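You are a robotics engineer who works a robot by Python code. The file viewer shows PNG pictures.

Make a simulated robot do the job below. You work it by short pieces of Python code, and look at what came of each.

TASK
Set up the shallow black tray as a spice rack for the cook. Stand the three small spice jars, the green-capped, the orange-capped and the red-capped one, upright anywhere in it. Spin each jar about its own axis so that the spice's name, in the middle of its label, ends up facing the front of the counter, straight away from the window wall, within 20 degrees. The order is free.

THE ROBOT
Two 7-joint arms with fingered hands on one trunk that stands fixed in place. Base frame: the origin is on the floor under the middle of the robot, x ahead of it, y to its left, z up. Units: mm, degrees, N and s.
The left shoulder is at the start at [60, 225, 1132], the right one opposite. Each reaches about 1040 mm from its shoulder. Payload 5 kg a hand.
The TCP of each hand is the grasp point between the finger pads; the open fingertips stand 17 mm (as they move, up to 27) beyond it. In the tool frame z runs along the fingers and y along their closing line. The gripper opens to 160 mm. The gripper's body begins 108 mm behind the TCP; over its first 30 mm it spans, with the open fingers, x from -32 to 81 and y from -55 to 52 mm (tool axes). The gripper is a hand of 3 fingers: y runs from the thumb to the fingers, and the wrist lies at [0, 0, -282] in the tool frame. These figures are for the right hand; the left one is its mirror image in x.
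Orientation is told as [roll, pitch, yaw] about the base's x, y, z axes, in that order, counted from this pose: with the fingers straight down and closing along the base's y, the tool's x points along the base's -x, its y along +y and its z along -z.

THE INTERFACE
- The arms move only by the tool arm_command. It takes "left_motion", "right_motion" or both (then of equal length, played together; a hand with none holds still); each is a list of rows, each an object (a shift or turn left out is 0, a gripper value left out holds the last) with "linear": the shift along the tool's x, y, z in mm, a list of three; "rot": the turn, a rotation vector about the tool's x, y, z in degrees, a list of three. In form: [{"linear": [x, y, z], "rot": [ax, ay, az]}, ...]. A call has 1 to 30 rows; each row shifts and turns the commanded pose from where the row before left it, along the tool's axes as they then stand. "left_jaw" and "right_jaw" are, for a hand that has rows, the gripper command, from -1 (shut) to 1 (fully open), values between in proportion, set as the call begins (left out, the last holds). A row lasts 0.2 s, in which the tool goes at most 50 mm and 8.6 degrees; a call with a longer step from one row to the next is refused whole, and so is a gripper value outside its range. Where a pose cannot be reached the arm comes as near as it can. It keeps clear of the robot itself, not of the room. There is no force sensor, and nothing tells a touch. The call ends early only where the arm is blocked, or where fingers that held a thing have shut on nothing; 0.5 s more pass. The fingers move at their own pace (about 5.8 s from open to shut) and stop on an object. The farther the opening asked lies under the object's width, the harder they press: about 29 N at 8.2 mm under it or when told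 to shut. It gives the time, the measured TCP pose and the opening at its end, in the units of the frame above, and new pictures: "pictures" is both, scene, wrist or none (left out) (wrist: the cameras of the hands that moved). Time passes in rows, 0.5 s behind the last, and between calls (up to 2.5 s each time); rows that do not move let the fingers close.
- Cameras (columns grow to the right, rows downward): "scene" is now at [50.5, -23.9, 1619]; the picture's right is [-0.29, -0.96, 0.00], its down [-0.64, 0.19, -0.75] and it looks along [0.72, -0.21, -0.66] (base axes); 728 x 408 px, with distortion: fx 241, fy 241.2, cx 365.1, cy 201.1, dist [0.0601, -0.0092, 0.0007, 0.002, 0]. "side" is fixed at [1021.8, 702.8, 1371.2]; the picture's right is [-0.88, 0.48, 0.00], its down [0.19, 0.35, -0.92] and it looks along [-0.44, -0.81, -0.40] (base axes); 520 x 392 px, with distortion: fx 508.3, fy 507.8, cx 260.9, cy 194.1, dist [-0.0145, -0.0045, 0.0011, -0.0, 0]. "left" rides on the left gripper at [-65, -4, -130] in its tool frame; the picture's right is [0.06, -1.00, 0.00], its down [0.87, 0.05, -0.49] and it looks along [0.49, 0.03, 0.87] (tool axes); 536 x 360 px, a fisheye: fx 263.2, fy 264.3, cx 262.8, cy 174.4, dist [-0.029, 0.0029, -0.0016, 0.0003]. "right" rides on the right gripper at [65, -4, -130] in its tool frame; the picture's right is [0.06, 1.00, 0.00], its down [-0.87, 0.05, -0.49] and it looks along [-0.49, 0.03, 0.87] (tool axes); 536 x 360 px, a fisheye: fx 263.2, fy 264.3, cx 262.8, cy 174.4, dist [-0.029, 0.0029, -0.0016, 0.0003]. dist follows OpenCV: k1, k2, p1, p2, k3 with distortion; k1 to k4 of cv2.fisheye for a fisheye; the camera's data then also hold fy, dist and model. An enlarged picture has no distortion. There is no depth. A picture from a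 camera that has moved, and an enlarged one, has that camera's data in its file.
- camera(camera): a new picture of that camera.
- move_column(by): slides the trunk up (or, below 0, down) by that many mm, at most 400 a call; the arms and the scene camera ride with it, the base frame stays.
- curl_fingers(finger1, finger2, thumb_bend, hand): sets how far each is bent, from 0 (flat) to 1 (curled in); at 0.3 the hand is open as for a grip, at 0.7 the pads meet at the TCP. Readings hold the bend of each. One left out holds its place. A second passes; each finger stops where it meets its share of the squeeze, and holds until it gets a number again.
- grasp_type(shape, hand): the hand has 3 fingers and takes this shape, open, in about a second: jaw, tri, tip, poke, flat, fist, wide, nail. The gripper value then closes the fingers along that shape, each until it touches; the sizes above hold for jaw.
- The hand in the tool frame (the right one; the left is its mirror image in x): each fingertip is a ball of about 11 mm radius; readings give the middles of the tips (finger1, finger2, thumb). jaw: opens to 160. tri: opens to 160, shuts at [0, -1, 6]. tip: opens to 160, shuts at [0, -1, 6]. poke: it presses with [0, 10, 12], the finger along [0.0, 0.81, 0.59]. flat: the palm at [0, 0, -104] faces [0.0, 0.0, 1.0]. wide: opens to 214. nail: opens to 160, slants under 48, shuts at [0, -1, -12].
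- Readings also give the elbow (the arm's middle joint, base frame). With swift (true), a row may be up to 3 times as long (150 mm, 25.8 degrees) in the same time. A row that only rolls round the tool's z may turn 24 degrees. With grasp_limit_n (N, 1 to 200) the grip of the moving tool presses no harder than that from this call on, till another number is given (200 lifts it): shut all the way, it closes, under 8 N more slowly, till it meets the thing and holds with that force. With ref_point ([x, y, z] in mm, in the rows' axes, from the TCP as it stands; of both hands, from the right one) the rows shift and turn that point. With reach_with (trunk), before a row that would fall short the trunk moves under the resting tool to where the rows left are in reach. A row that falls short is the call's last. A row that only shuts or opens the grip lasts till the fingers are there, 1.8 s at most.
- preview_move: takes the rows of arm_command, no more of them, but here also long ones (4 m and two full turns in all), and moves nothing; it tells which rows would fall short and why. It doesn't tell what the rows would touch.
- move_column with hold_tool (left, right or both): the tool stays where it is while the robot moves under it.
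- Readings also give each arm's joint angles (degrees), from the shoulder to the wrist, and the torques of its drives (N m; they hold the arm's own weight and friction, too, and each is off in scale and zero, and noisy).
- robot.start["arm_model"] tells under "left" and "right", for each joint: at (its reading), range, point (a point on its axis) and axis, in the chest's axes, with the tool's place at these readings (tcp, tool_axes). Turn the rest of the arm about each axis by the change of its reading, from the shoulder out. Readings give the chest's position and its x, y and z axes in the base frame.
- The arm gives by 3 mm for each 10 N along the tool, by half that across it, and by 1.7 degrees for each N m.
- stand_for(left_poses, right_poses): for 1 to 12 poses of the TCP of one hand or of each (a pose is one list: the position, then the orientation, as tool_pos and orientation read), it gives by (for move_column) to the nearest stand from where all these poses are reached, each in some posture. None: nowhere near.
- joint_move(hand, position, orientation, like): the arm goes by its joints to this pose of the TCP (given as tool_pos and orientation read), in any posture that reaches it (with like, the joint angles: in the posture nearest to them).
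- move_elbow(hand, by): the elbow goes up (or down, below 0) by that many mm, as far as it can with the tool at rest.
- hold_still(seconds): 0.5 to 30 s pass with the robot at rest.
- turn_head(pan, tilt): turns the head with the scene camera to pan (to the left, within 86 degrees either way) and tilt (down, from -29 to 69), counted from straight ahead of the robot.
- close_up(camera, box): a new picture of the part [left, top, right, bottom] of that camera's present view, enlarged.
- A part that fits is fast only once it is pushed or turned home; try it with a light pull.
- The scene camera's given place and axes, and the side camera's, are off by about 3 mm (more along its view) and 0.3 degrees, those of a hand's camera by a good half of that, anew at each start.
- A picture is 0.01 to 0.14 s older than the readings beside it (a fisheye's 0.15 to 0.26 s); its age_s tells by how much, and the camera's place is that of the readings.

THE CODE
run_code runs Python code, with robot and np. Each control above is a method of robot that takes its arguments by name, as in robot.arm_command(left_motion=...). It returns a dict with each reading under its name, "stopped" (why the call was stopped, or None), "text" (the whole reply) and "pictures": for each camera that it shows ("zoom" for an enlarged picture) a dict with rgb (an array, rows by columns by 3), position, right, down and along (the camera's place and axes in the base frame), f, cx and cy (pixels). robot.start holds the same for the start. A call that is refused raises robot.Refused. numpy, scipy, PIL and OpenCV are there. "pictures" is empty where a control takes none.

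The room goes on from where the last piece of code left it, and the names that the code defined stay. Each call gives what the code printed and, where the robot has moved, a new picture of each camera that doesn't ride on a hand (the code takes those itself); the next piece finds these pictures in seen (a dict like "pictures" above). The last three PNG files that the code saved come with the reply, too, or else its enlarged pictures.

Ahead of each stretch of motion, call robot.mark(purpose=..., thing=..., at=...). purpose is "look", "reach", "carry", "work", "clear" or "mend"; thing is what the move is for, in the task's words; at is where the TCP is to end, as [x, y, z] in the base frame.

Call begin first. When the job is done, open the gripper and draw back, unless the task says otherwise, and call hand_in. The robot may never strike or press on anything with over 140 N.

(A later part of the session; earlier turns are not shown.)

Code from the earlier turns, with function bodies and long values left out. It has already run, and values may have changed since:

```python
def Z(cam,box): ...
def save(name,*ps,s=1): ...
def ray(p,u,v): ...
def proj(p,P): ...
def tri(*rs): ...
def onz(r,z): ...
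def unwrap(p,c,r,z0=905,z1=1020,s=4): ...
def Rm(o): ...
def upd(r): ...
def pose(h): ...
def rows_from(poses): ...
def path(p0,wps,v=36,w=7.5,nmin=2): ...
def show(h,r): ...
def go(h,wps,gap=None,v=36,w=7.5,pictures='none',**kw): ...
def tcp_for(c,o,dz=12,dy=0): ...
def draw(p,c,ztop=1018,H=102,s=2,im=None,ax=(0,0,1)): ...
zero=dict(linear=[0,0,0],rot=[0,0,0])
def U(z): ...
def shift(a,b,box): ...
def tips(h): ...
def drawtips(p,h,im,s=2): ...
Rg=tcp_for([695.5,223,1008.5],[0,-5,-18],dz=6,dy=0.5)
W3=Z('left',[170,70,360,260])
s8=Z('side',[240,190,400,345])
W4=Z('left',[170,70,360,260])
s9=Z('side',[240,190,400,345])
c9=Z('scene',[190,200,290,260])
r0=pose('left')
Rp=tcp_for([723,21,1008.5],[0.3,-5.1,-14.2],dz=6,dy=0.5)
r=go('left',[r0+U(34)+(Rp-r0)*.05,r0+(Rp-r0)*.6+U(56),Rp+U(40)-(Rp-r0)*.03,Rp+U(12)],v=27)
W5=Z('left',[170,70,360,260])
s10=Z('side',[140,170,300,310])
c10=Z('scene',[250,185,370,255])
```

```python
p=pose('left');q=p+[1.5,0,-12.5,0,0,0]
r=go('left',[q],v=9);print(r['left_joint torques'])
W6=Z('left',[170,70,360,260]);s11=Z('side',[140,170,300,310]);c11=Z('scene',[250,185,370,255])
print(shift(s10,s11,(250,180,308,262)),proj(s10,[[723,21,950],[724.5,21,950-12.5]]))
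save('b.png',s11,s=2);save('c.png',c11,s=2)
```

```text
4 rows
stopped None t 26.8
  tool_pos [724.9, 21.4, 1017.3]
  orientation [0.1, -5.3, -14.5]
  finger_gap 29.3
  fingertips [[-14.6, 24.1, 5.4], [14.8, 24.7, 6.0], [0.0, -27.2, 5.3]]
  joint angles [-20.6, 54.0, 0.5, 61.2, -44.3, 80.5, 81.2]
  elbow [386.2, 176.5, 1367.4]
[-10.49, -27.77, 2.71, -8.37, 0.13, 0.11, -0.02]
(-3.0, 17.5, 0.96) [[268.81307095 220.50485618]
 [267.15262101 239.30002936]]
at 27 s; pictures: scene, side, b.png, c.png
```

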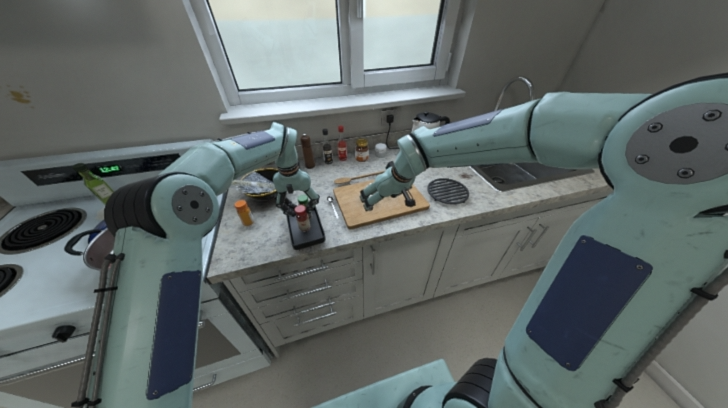

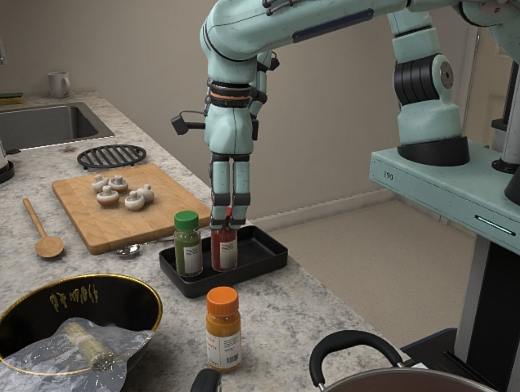

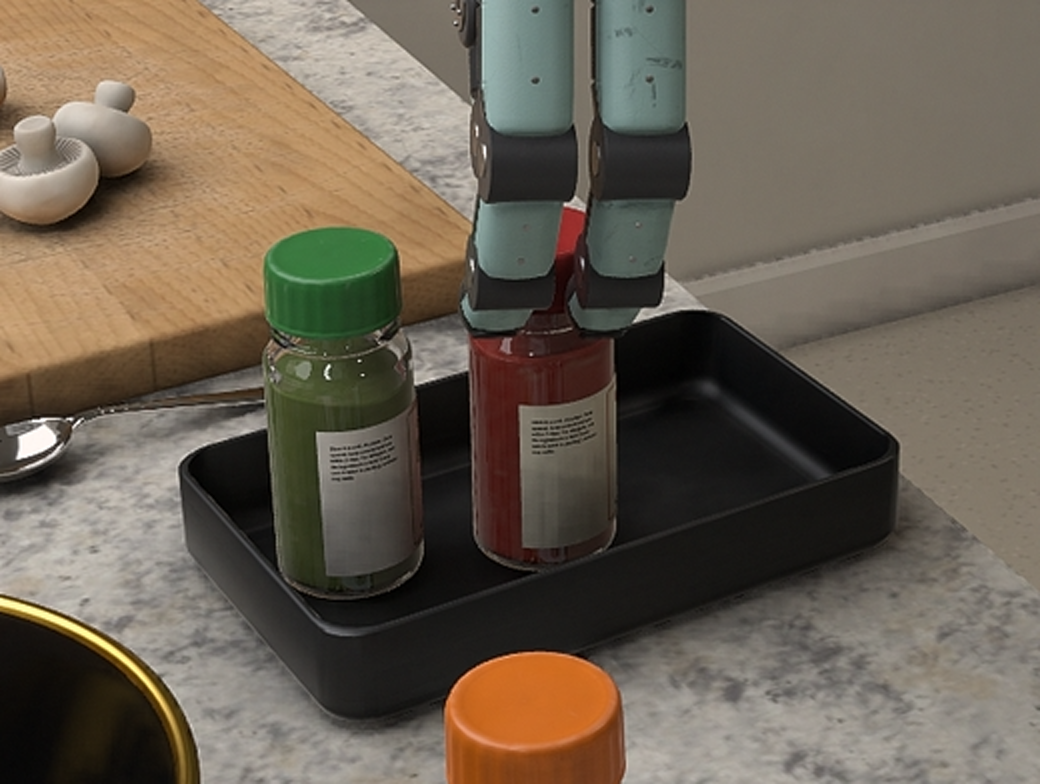

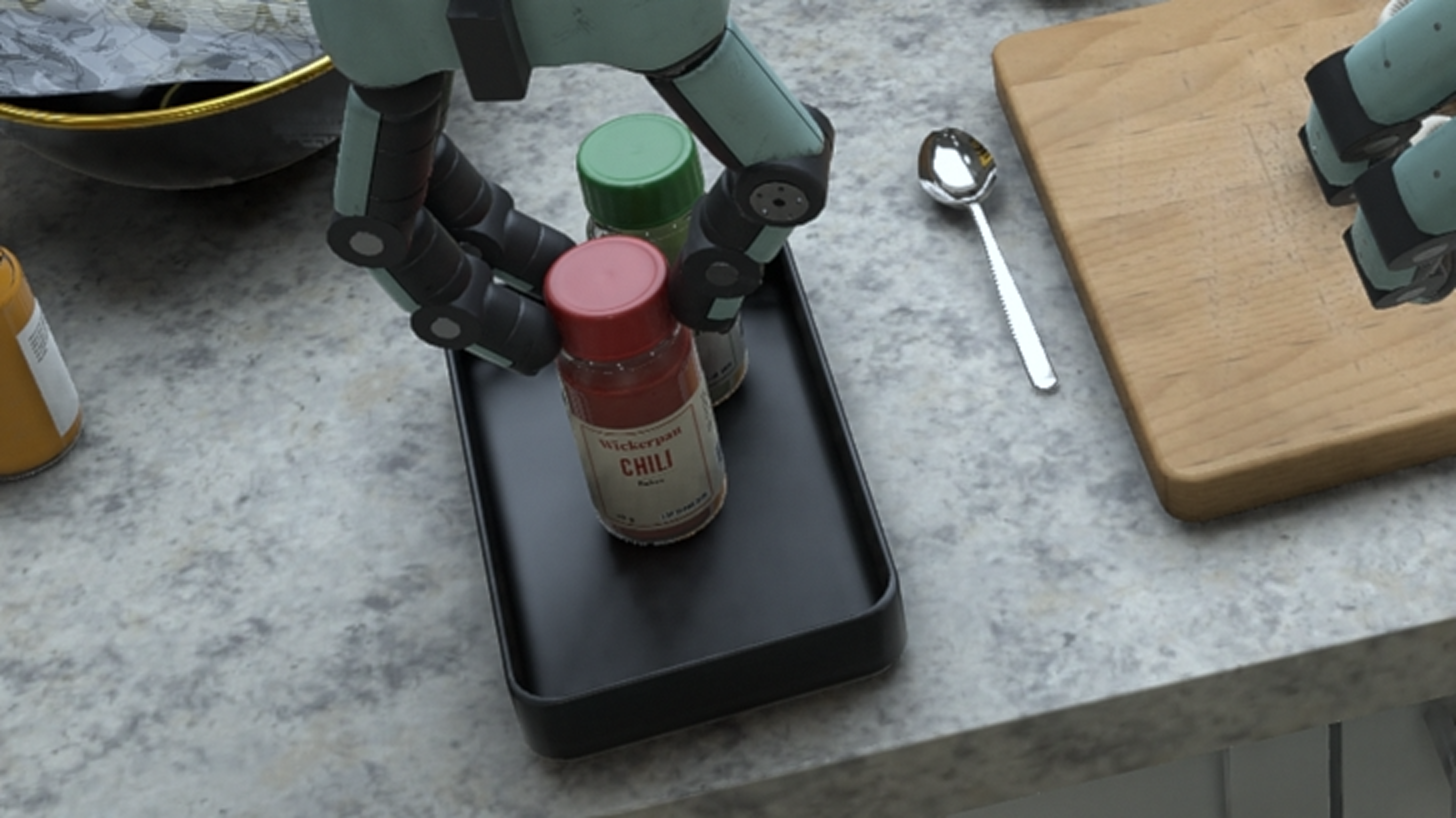

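```python
p=pose('left')
robot.mark(purpose='clear',thing='red-capped spice jar',at=[float(x) for x in (p+U(45))[:3]])
r=upd(robot.arm_command(left_motion=[zero],left_jaw=68/80-1));show('left',r)
assert r['left_finger_gap']>60
Og=tcp_for([820,228.7,1008],[0,-12,-10],dz=5.7,dy=0.5)
robot.mark(purpose='reach',thing='orange-capped spice jar',at=[float(x) for x in Og[:3]])
p=pose('left')
r=go('left',[p+[-3,1,38,0,0,0],p+(Og-p)*.35+U(58),Og+[-10,0,46,0,0,0]],v=30)
W7=Z('left',[170,70,360,260]);s12=Z('side',[140,190,320,385])
save('a.png',drawtips(W7,'left',draw(W7,[820,228.7],1017.5)));save('b.png',s12,s=2)
```

```text
stopped None t 28.3
  tool_pos [725.0, 21.5, 1016.8]
  orientation [0.1, -5.3, -14.5]
  finger_gap 66.9
  fingertips [[-14.6, 43.9, 6.1], [14.3, 43.7, 6.8], [0.2, -45.7, 4.4]]
  joint angles [-20.5, 54.1, 0.5, 61.2, -44.3, 80.5, 81.2]
  elbow [385.3, 179.0, 1366.3]
11 rows
stopped None t 31.0
  tool_pos [808.8, 228.9, 1058.6]
  orientation [0.3, -11.8, -10.0]
  finger_gap 67.1
  fingertips [[-14.6, 43.9, 6.1], [14.3, 43.7, 6.8], [0.2, -45.7, 4.4]]
  joint angles [-4.8, 51.4, 0.1, 49.0, -44.1, 83.0, 64.2]
  elbow [396.5, 274.0, 1348.2]
at 31 s; pictures: scene, side, a.png, b.png
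```

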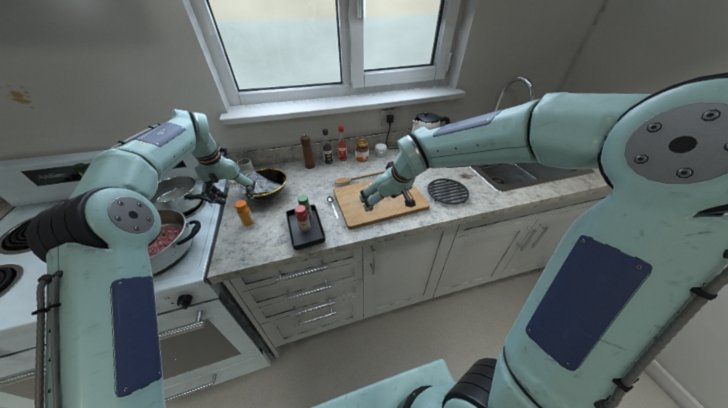

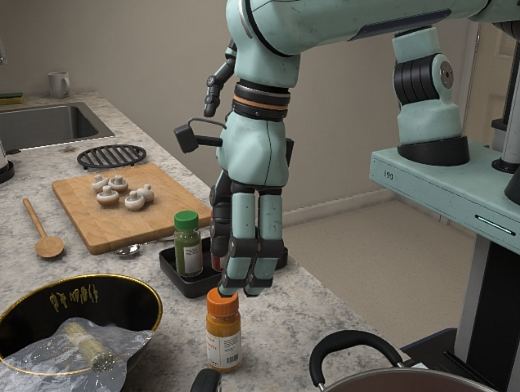

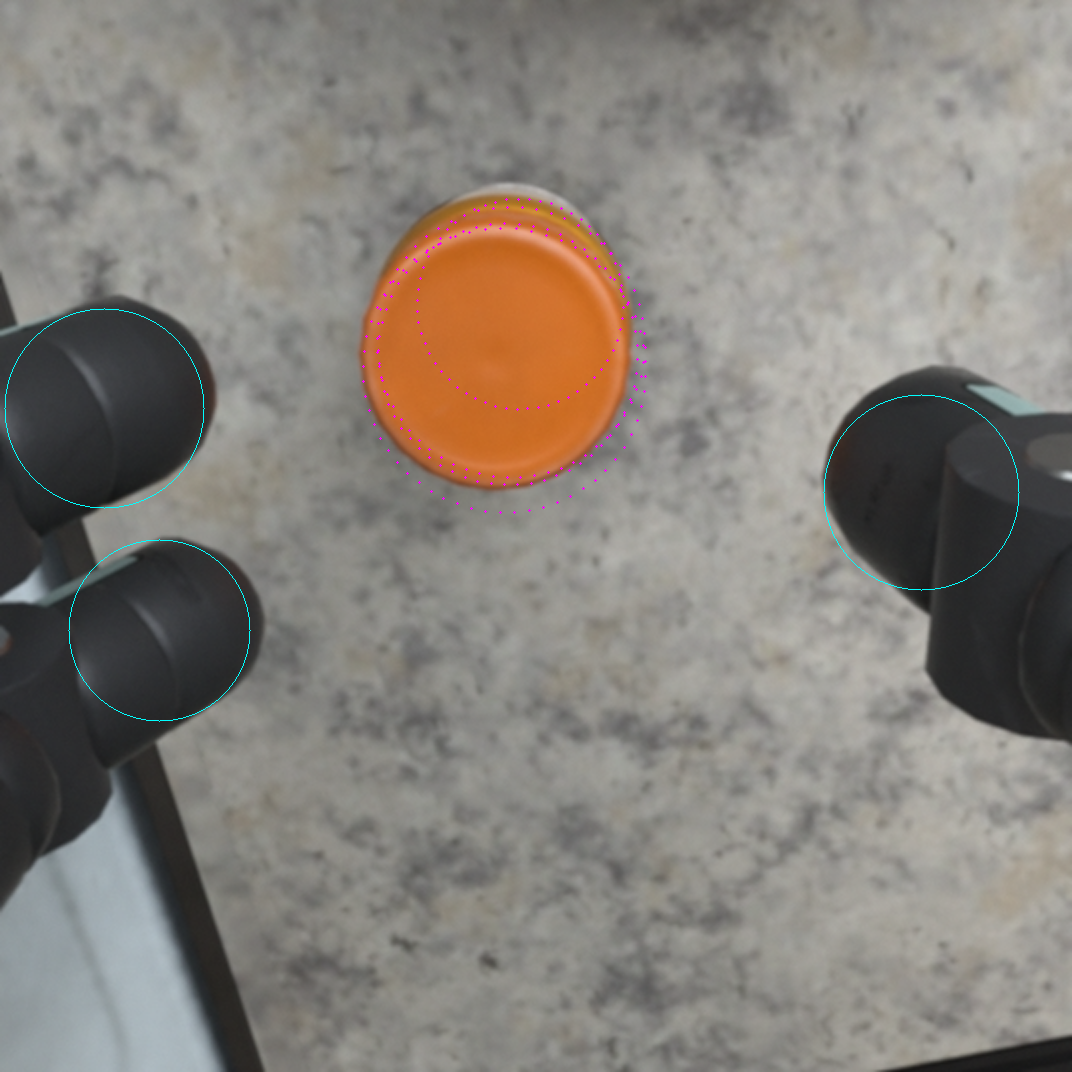

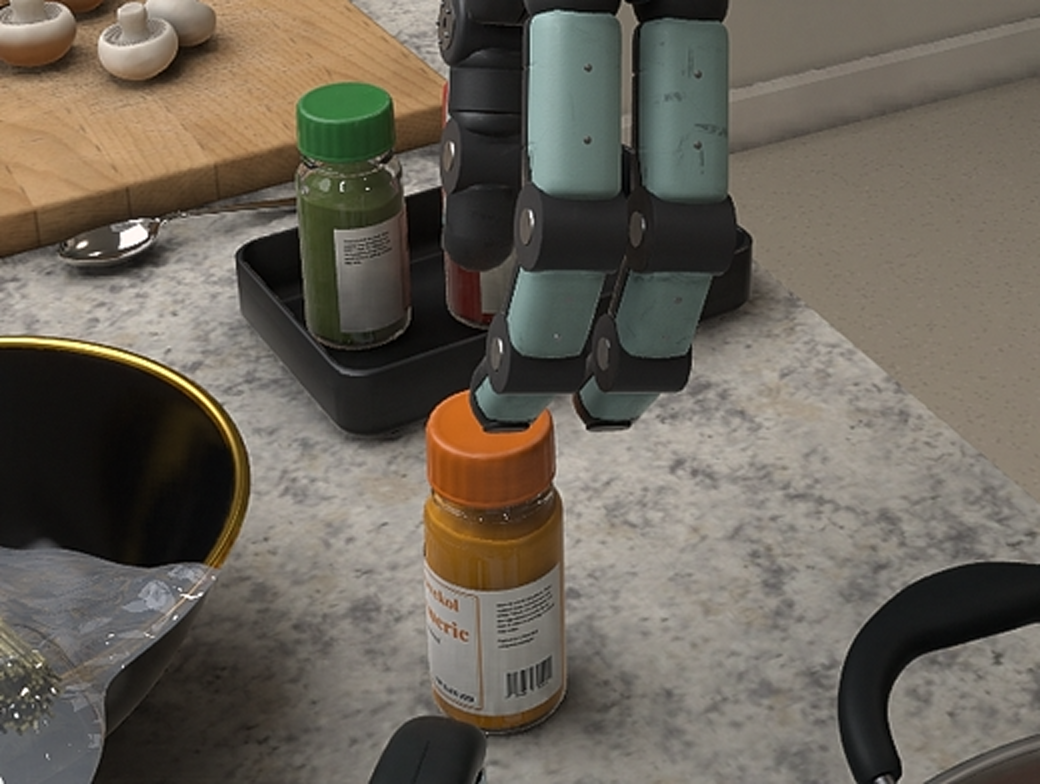

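```python
print(onz(ray(W7,496/2,356/2),1016))
Og=tcp_for([821.3,229.3,1008],[0,-12,-10],dz=5.7,dy=0.5)
r=go('left',[Og],v=18)
W8=Z('left',[170,70,360,260]);s13=Z('side',[160,240,310,385]);c13=Z('scene',[190,175,290,235])
save('a.png',W3,W8,s=1.5);save('b.png',s13,s=2);save('c.png',c13,s=2)
def opath(o0,Op):
    D=Op-o0
    a=o0+U(30);a[:2]+=[-8,-4];a[5]-=6
    b=np.r_[745,180,o0[2]+52,o0[3],o0[4],o0[5]-85]
    c=np.r_[680,112,o0[2]+54,o0[3],o0[4],Op[5]+18]
    d=Op+[-1,8,42,0,0,0]
    return [a,b,c,d,Op+U(12)]
o0=pose('left');Op=tcp_for([669,33,1008],[o0[3],o0[4],o0[5]-181],dz=5.7,dy=.5);Op[2]=o0[2]+3
P=path(o0,opath(o0,Op),v=27,w=8.4);print(len(P)-1);print(P.round(0))
print(robot.preview_move(left_motion=rows_from(P)[:30])['text'])
```

```text
[ 822.6  229.1 1016. ]
5 rows
stopped None t 32.4
  tool_pos [819.5, 228.3, 1014.3]
  orientation [-0.1, -11.8, -9.9]
  finger_gap 67.1
  fingertips [[-14.6, 43.9, 6.1], [14.3, 43.7, 6.8], [0.2, -45.7, 4.4]]
  joint angles [-3.2, 54.7, 0.3, 49.0, -42.5, 78.5, 65.7]
  elbow [410.2, 277.0, 1327.2]
26
[[ 820.  228. 1014.   -0.  -12.  -10.]
 [ 818.  227. 1023.   -0.  -12.  -11.]
 [ 814.  225. 1040.   -0.  -12.  -14.]
 [ 804.  220. 1049.   -0.  -12.  -23.]
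 [ 796.  216. 1054.   -0.  -12.  -31.]
 [ 789.  211. 1057.   -0.  -12.  -39.]
 [ 782.  207. 1060.   -0.  -12.  -48.]
 [ 776.  203. 1062.   -0.  -12.  -56.]
 [ 769.  198. 1063.   -0.  -12.  -64.]
 [ 763.  194. 1065.   -0.  -12.  -73.]
 [ 756.  189. 1065.   -0.  -12.  -81.]
 [ 750.  184. 1066.   -0.  -12.  -89.]
 [ 743.  178. 1066.   -0.  -12.  -98.]
 [ 736.  173. 1067.   -0.  -12. -106.]
 [ 728.  168. 1067.   -0.  -12. -114.]
 [ 721.  163. 1067.   -0.  -12. -123.]
 [ 714.  157. 1068.   -0.  -12. -131.]
 [ 706.  151. 1068.   -0.  -12. -139.]
 [ 699.  144. 1068.   -0.  -12. -148.]
 [ 692.  135. 1068.   -0.  -12. -156.]
 [ 686.  125. 1068.   -0.  -12. -164.]
 [ 680.  112. 1068.   -0.  -12. -173.]
 [ 675.   89. 1067.   -0.  -12. -181.]
 [ 671.   62. 1064.   -0.  -12. -187.]
 [ 669.   38. 1055.   -0.  -12. -191.]
 [ 670.   34. 1038.   -0.  -12. -191.]
 [ 670.   33. 1029.   -0.  -12. -191.]]
every row is in reach
left fingertips at the last pose, as now bent (base frame): [[646.0, -7.0, 1027.0], [675.0, -13.0, 1020.0], [677.0, 78.0, 1025.0]]
at 32 s; pictures: scene, side, a.png, b.png, c.png
```

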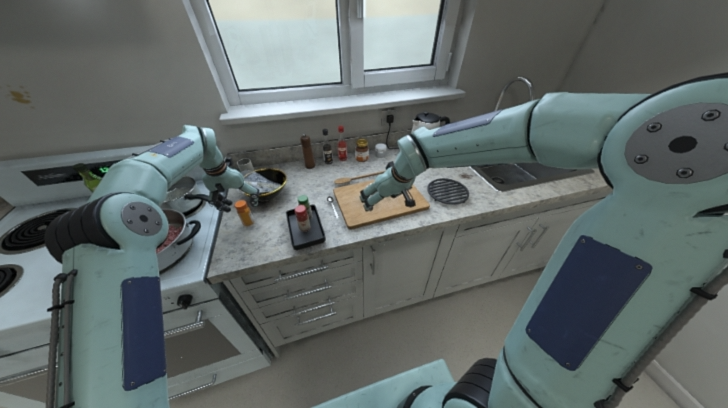

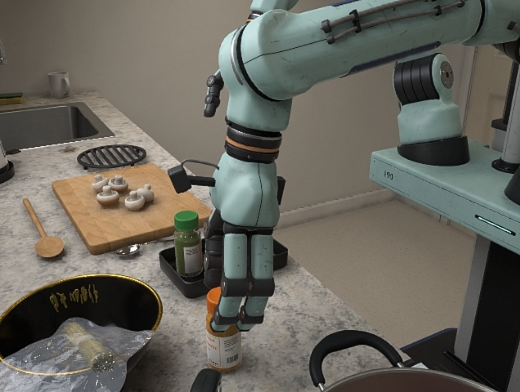

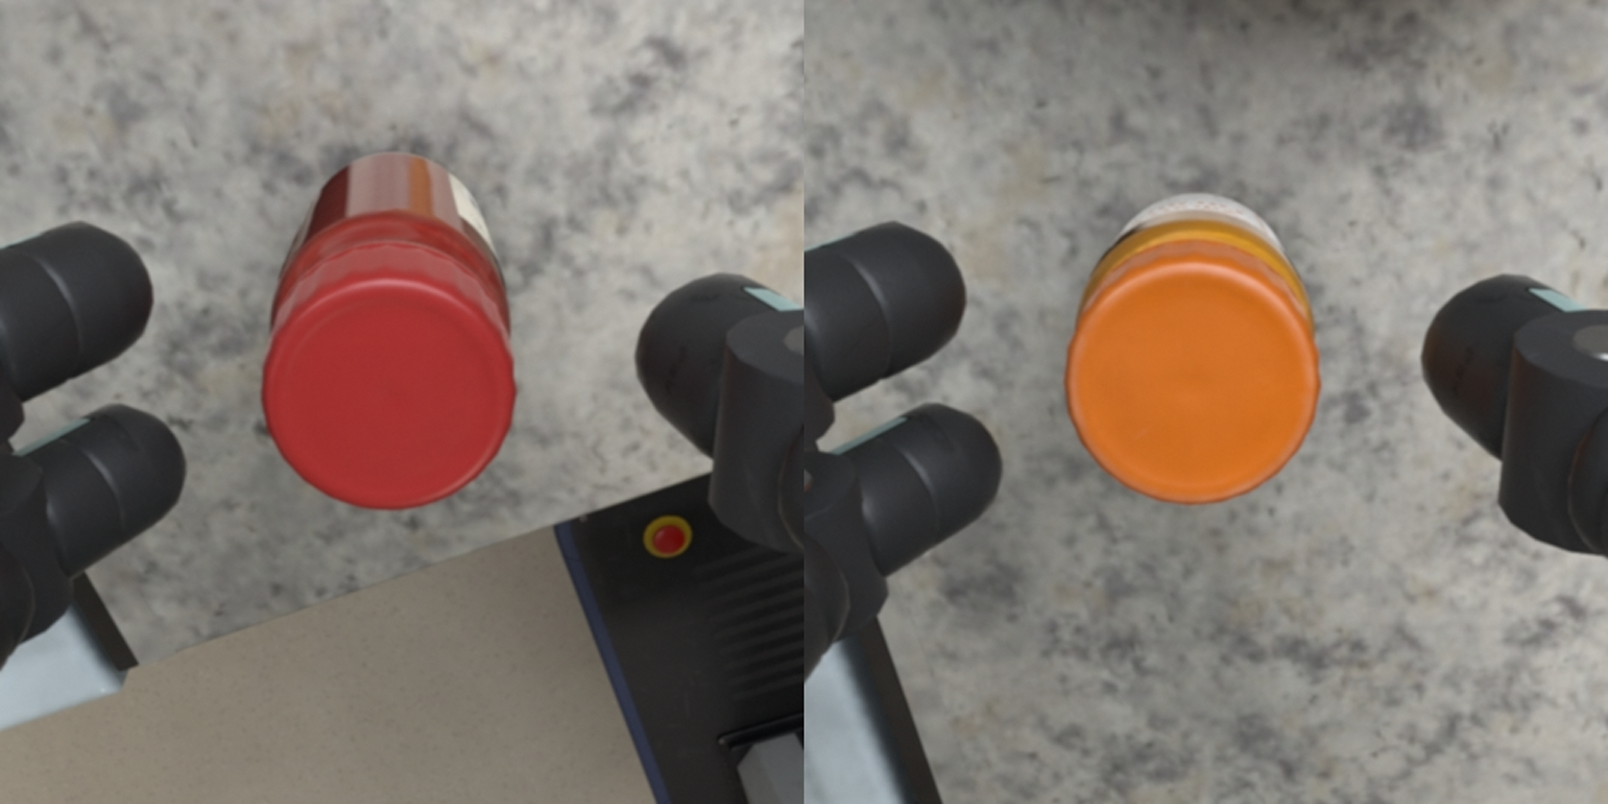

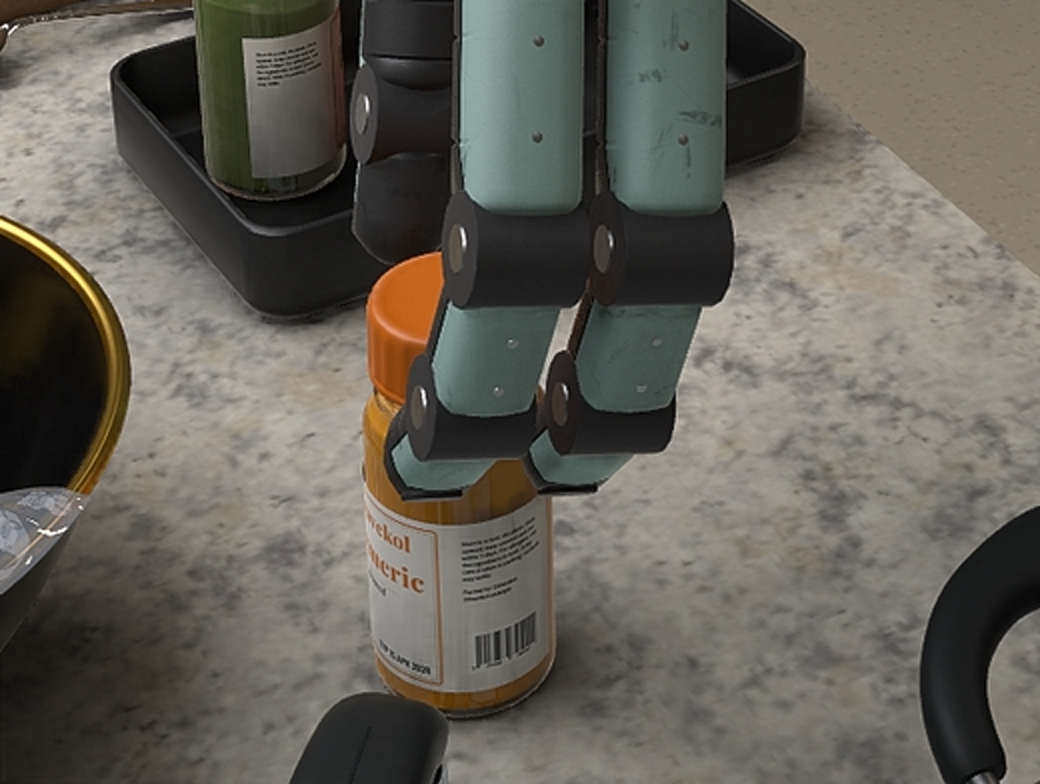

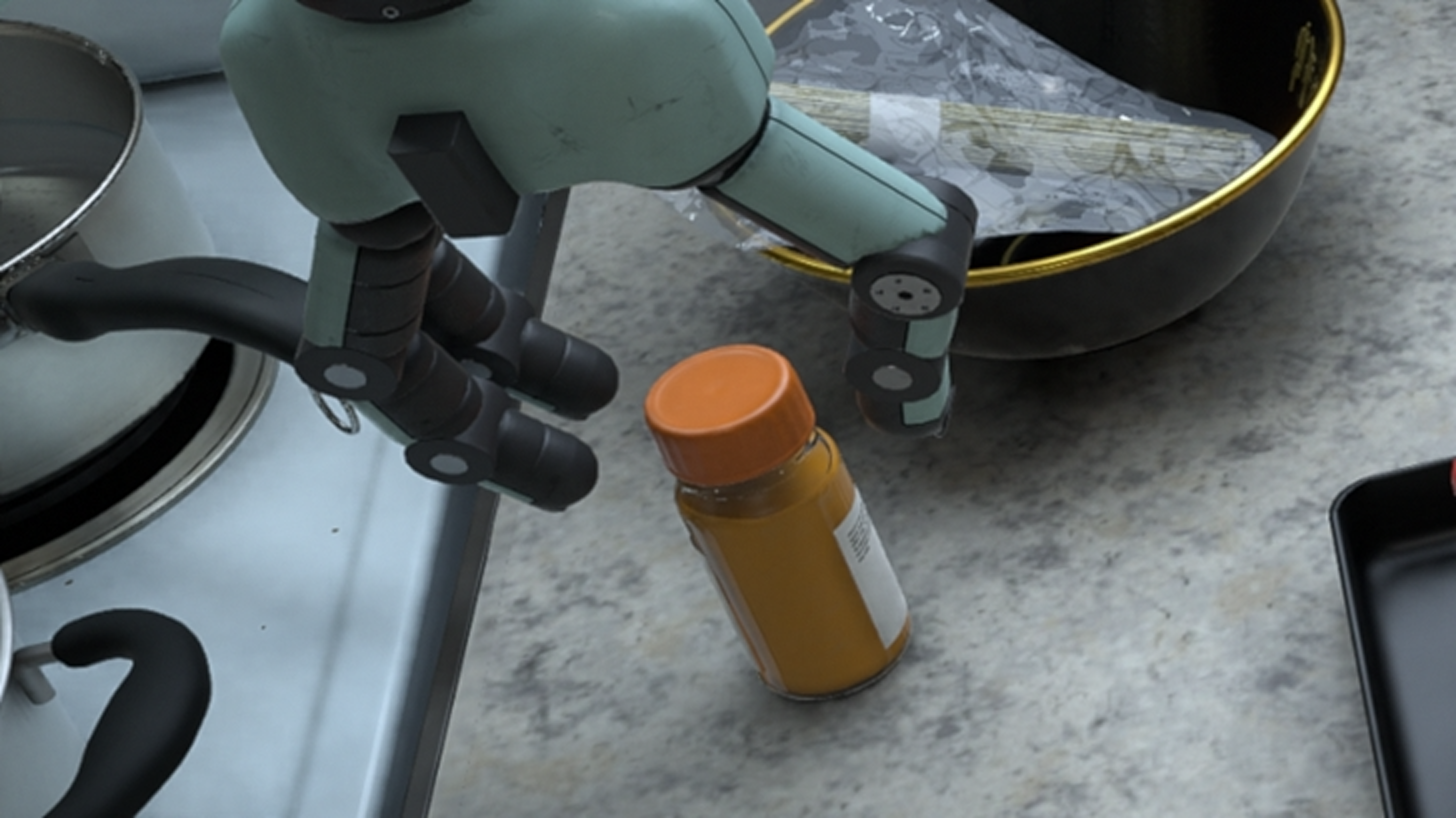

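```python
r=upd(robot.arm_command(left_motion=[zero],left_jaw=-1,grasp_limit_n=12));show('left',r)
W9=Z('left',[170,70,360,260]);c14=Z('scene',[190,175,290,235])
save('a.png',W8,W9,s=1.5);save('c.png',c14,s=2)
```

```text
stopped None t 34.7
  tool_pos [819.6, 228.2, 1014.2]
  orientation [-0.1, -11.8, -9.9]
  finger_gap 29.5
  fingertips [[-15.8, 25.8, 5.1], [14.6, 24.8, 7.6], [0.2, -25.8, 4.9]]
  joint angles [-3.2, 54.7, 0.3, 49.0, -42.5, 78.5, 65.8]
  elbow [410.2, 277.0, 1327.2]
at 35 s; pictures: scene, side, a.png, c.png
```

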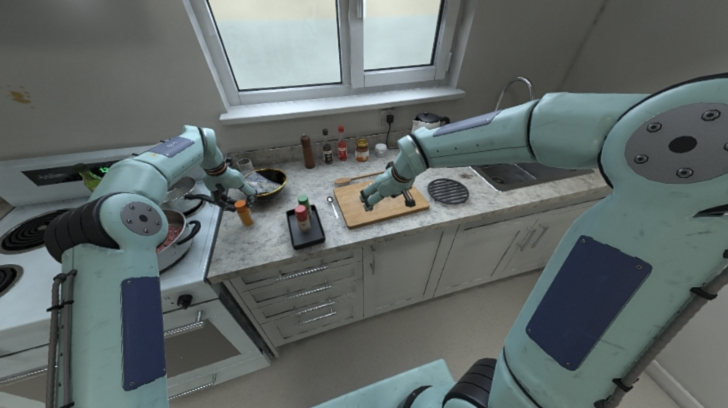

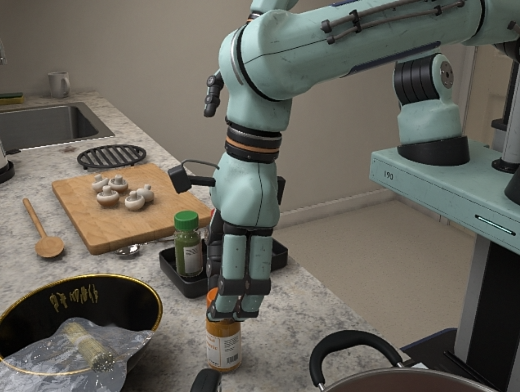

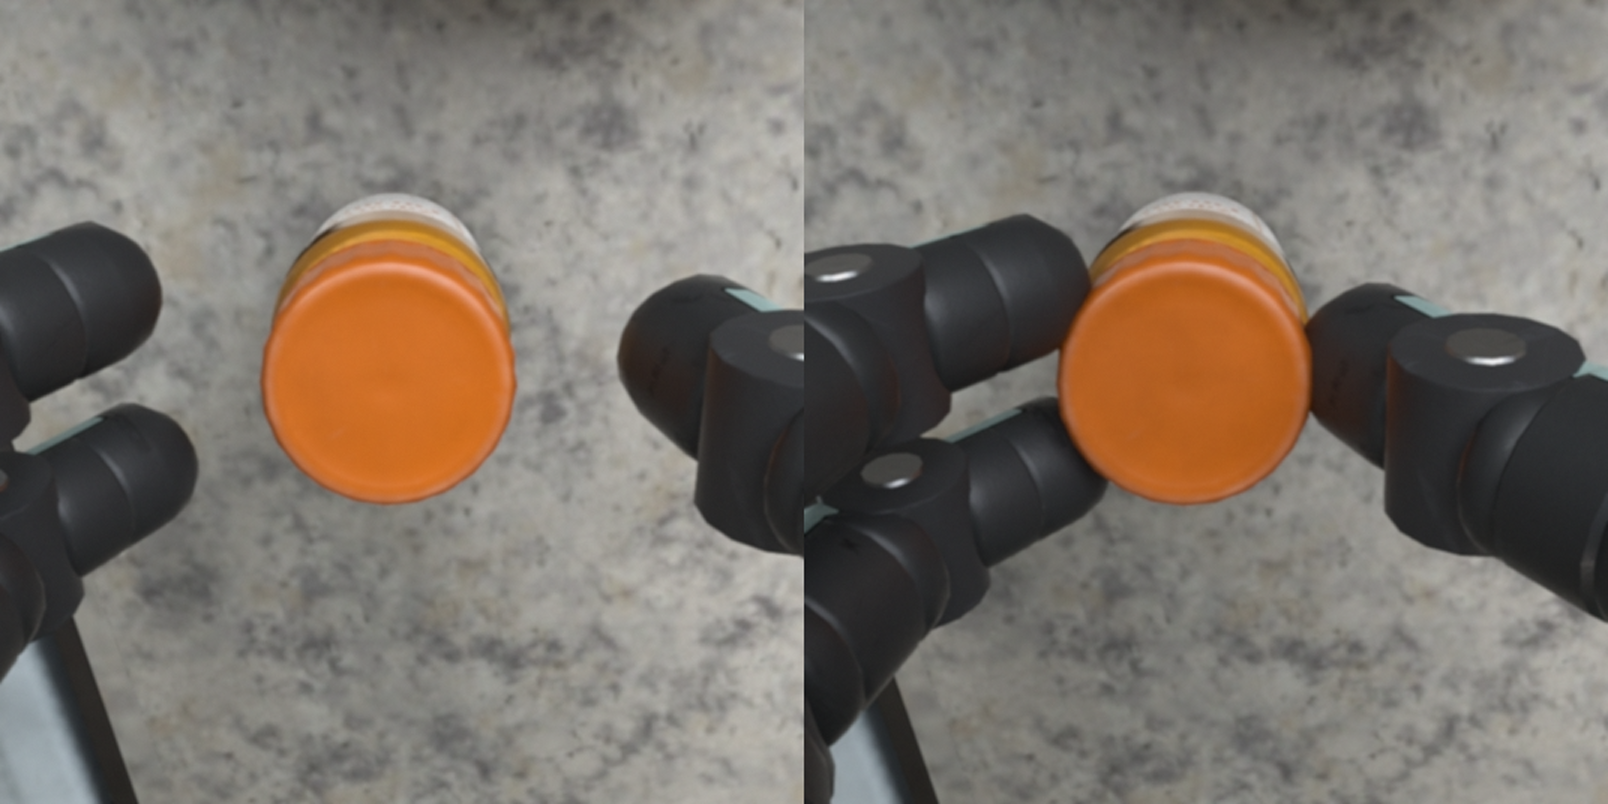

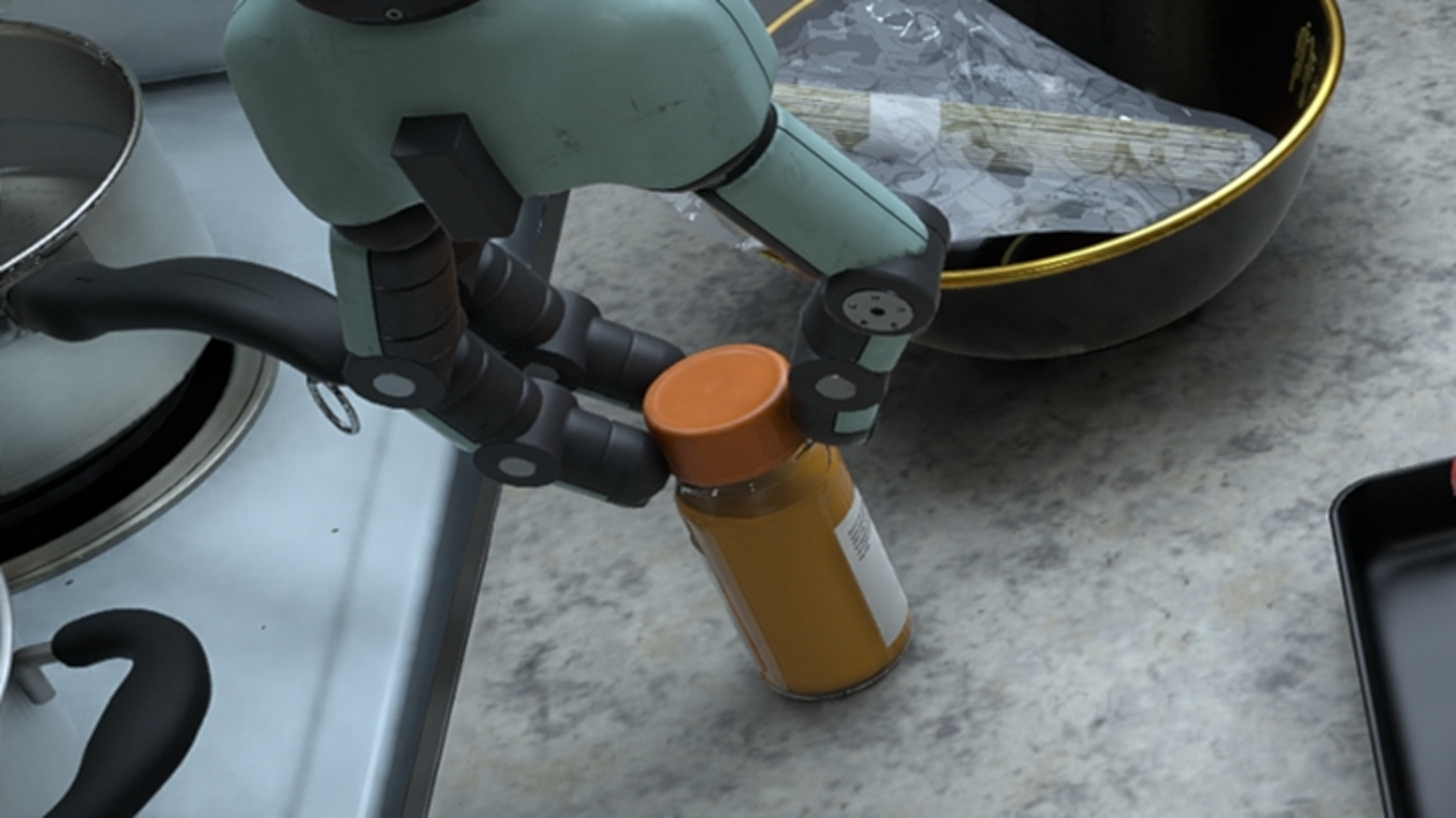

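```python
o0=pose('left');Op=tcp_for([669,33,1008],[o0[3],o0[4],o0[5]-181],dz=5.7,dy=.5);Op[2]=o0[2]+3
robot.mark(purpose='carry',thing='orange-capped spice jar',at=[float(x) for x in Op[:3]])
r=go('left',opath(o0,Op),v=22,w=8.4);print(r['left_joint torques'])
W10=Z('left',[170,70,360,260]);s15=Z('side',[150,170,310,310]);c15=Z('scene',[250,190,360,255])
save('a.png',W9,W10,s=1.5);save('b.png',s15,s=2);save('c.png',c15,s=2)
```

```text
27 rows
stopped None t 40.6
  tool_pos [669.5, 32.3, 1030.1]
  orientation [-0.1, -11.6, 169.4]
  finger_gap 29.2
  fingertips [[-15.2, 24.6, 6.1], [14.6, 24.8, 7.6], [0.2, -25.8, 4.9]]
  joint angles [-12.9, 60.2, 19.4, 50.1, -68.7, 114.1, -106.0]
  elbow [414.9, 194.7, 1322.6]
[-11.05, -30.84, 4.9, -7.21, 0.5, 0.4, 0.08]
at 41 s; pictures: scene, side, a.png, b.png, c.png
```

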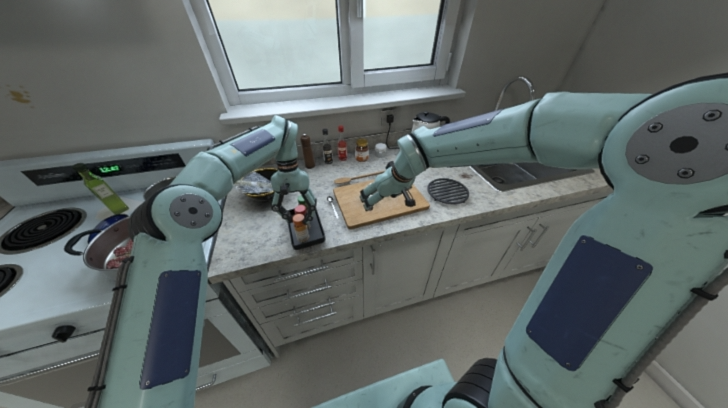

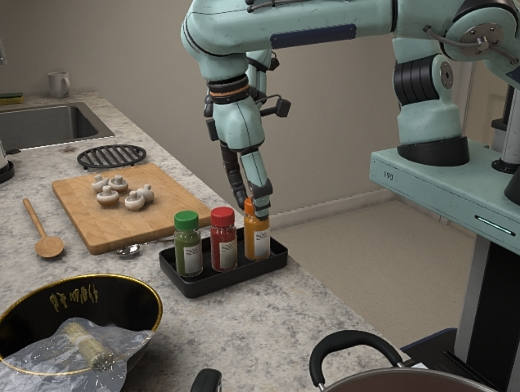

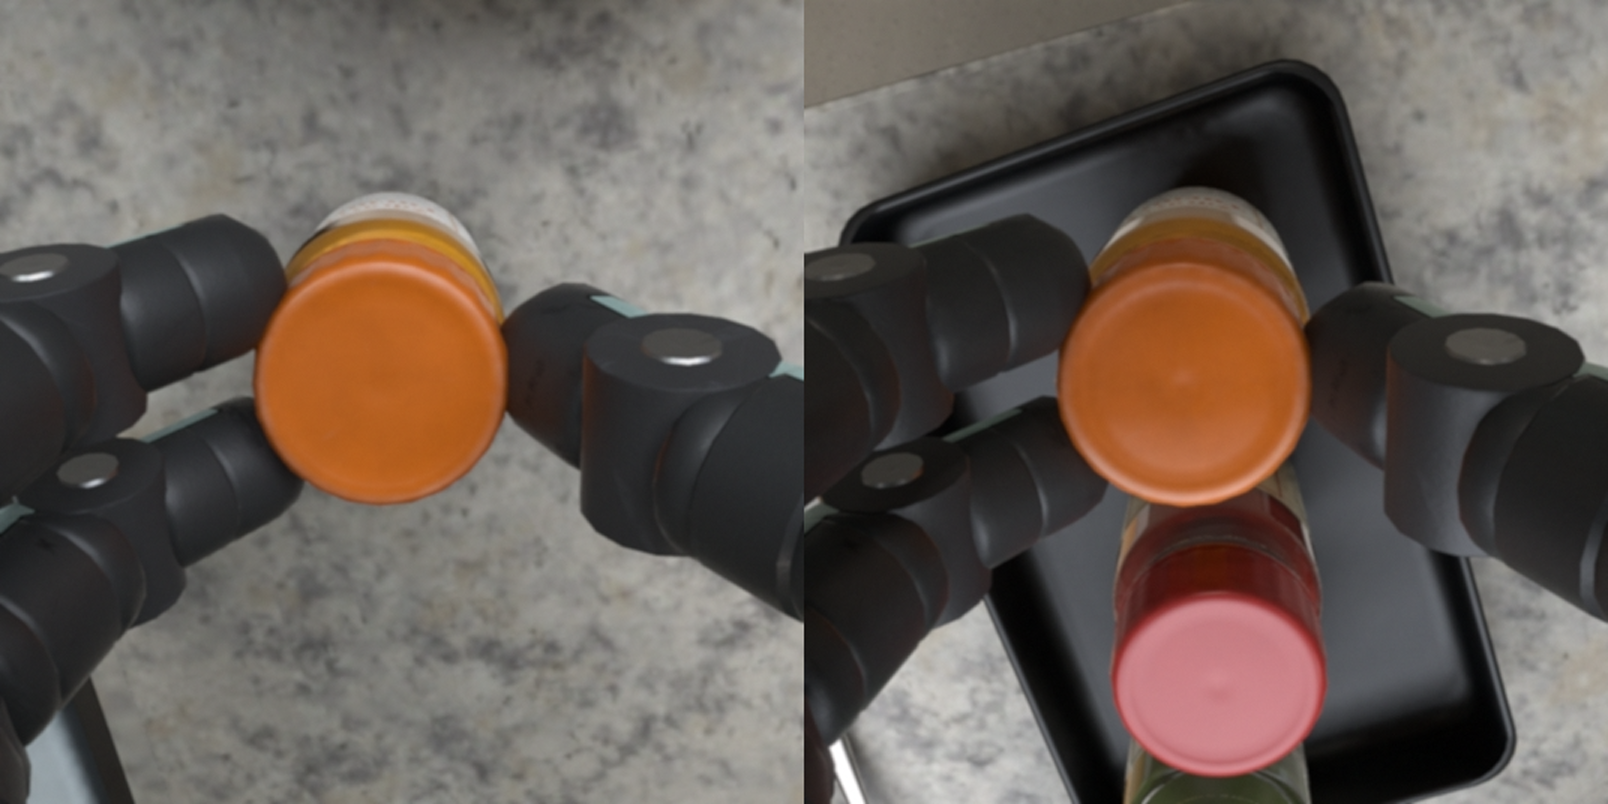

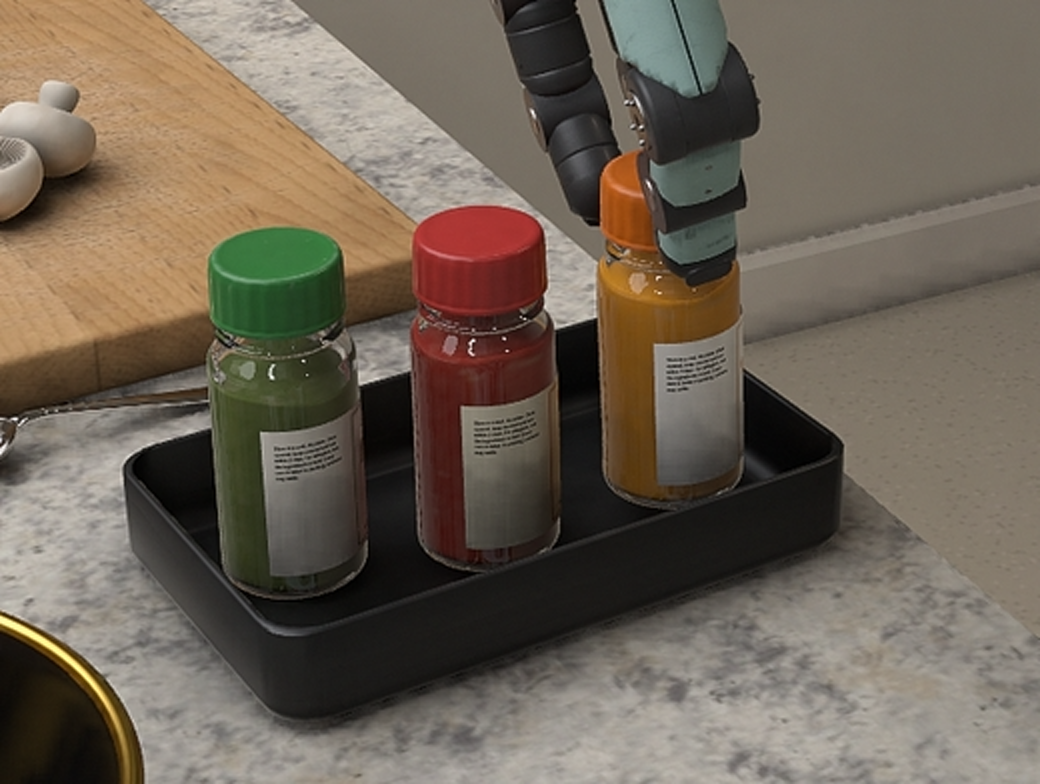

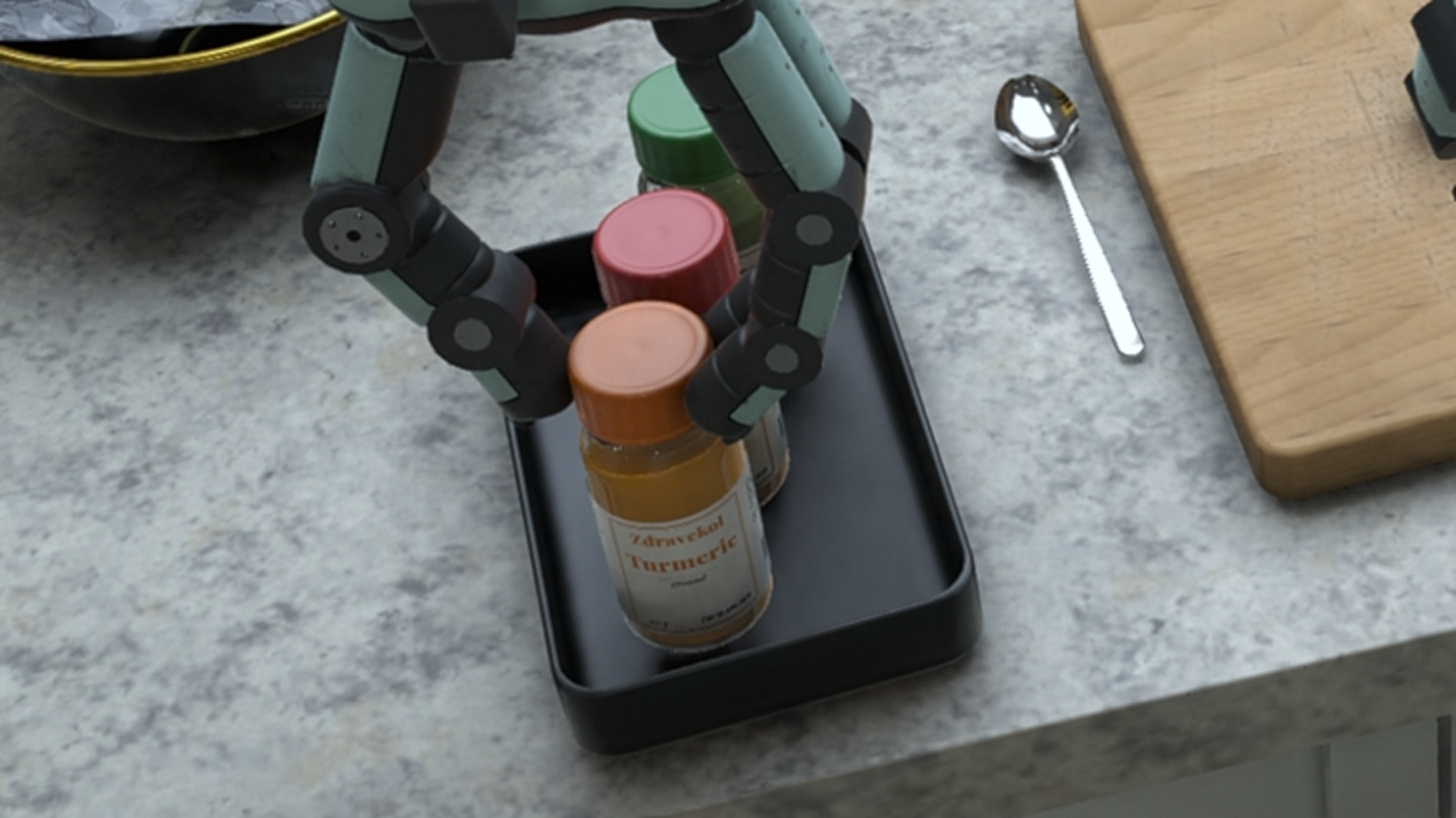

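```python
p=pose('left');q=p+[1,0,-14.3,0,0.3,0]
r=go('left',[q],v=9);print(r['left_joint torques'])
s16=Z('side',[150,170,310,310]);c16=Z('scene',[250,190,360,255])
print(shift(s15,s16,(315,165,368,225)),proj(s15,[[669,33,950],[670,33,950-14.3]]))
save('b.png',s16,s=2);save('c.png',c16,s=2)
```

```text
4 rows
stopped None t 41.8
  tool_pos [671.5, 32.5, 1019.6]
  orientation [0.1, -11.2, 169.4]
  finger_gap 29.6
  fingertips [[-15.2, 24.6, 6.1], [14.6, 24.8, 7.6], [0.2, -25.8, 4.9]]
  joint angles [-12.1, 60.2, 20.0, 51.8, -67.9, 111.1, -103.9]
  elbow [416.3, 196.0, 1321.4]
[-10.88, -26.62, 3.8, -6.06, 0.13, 0.11, -0.01]
(-96.25, 32.0, 0.93) [[330.06805417 208.04040291]
 [328.72857301 228.96962482]]
at 42 s; pictures: scene, side, b.png, c.png
```

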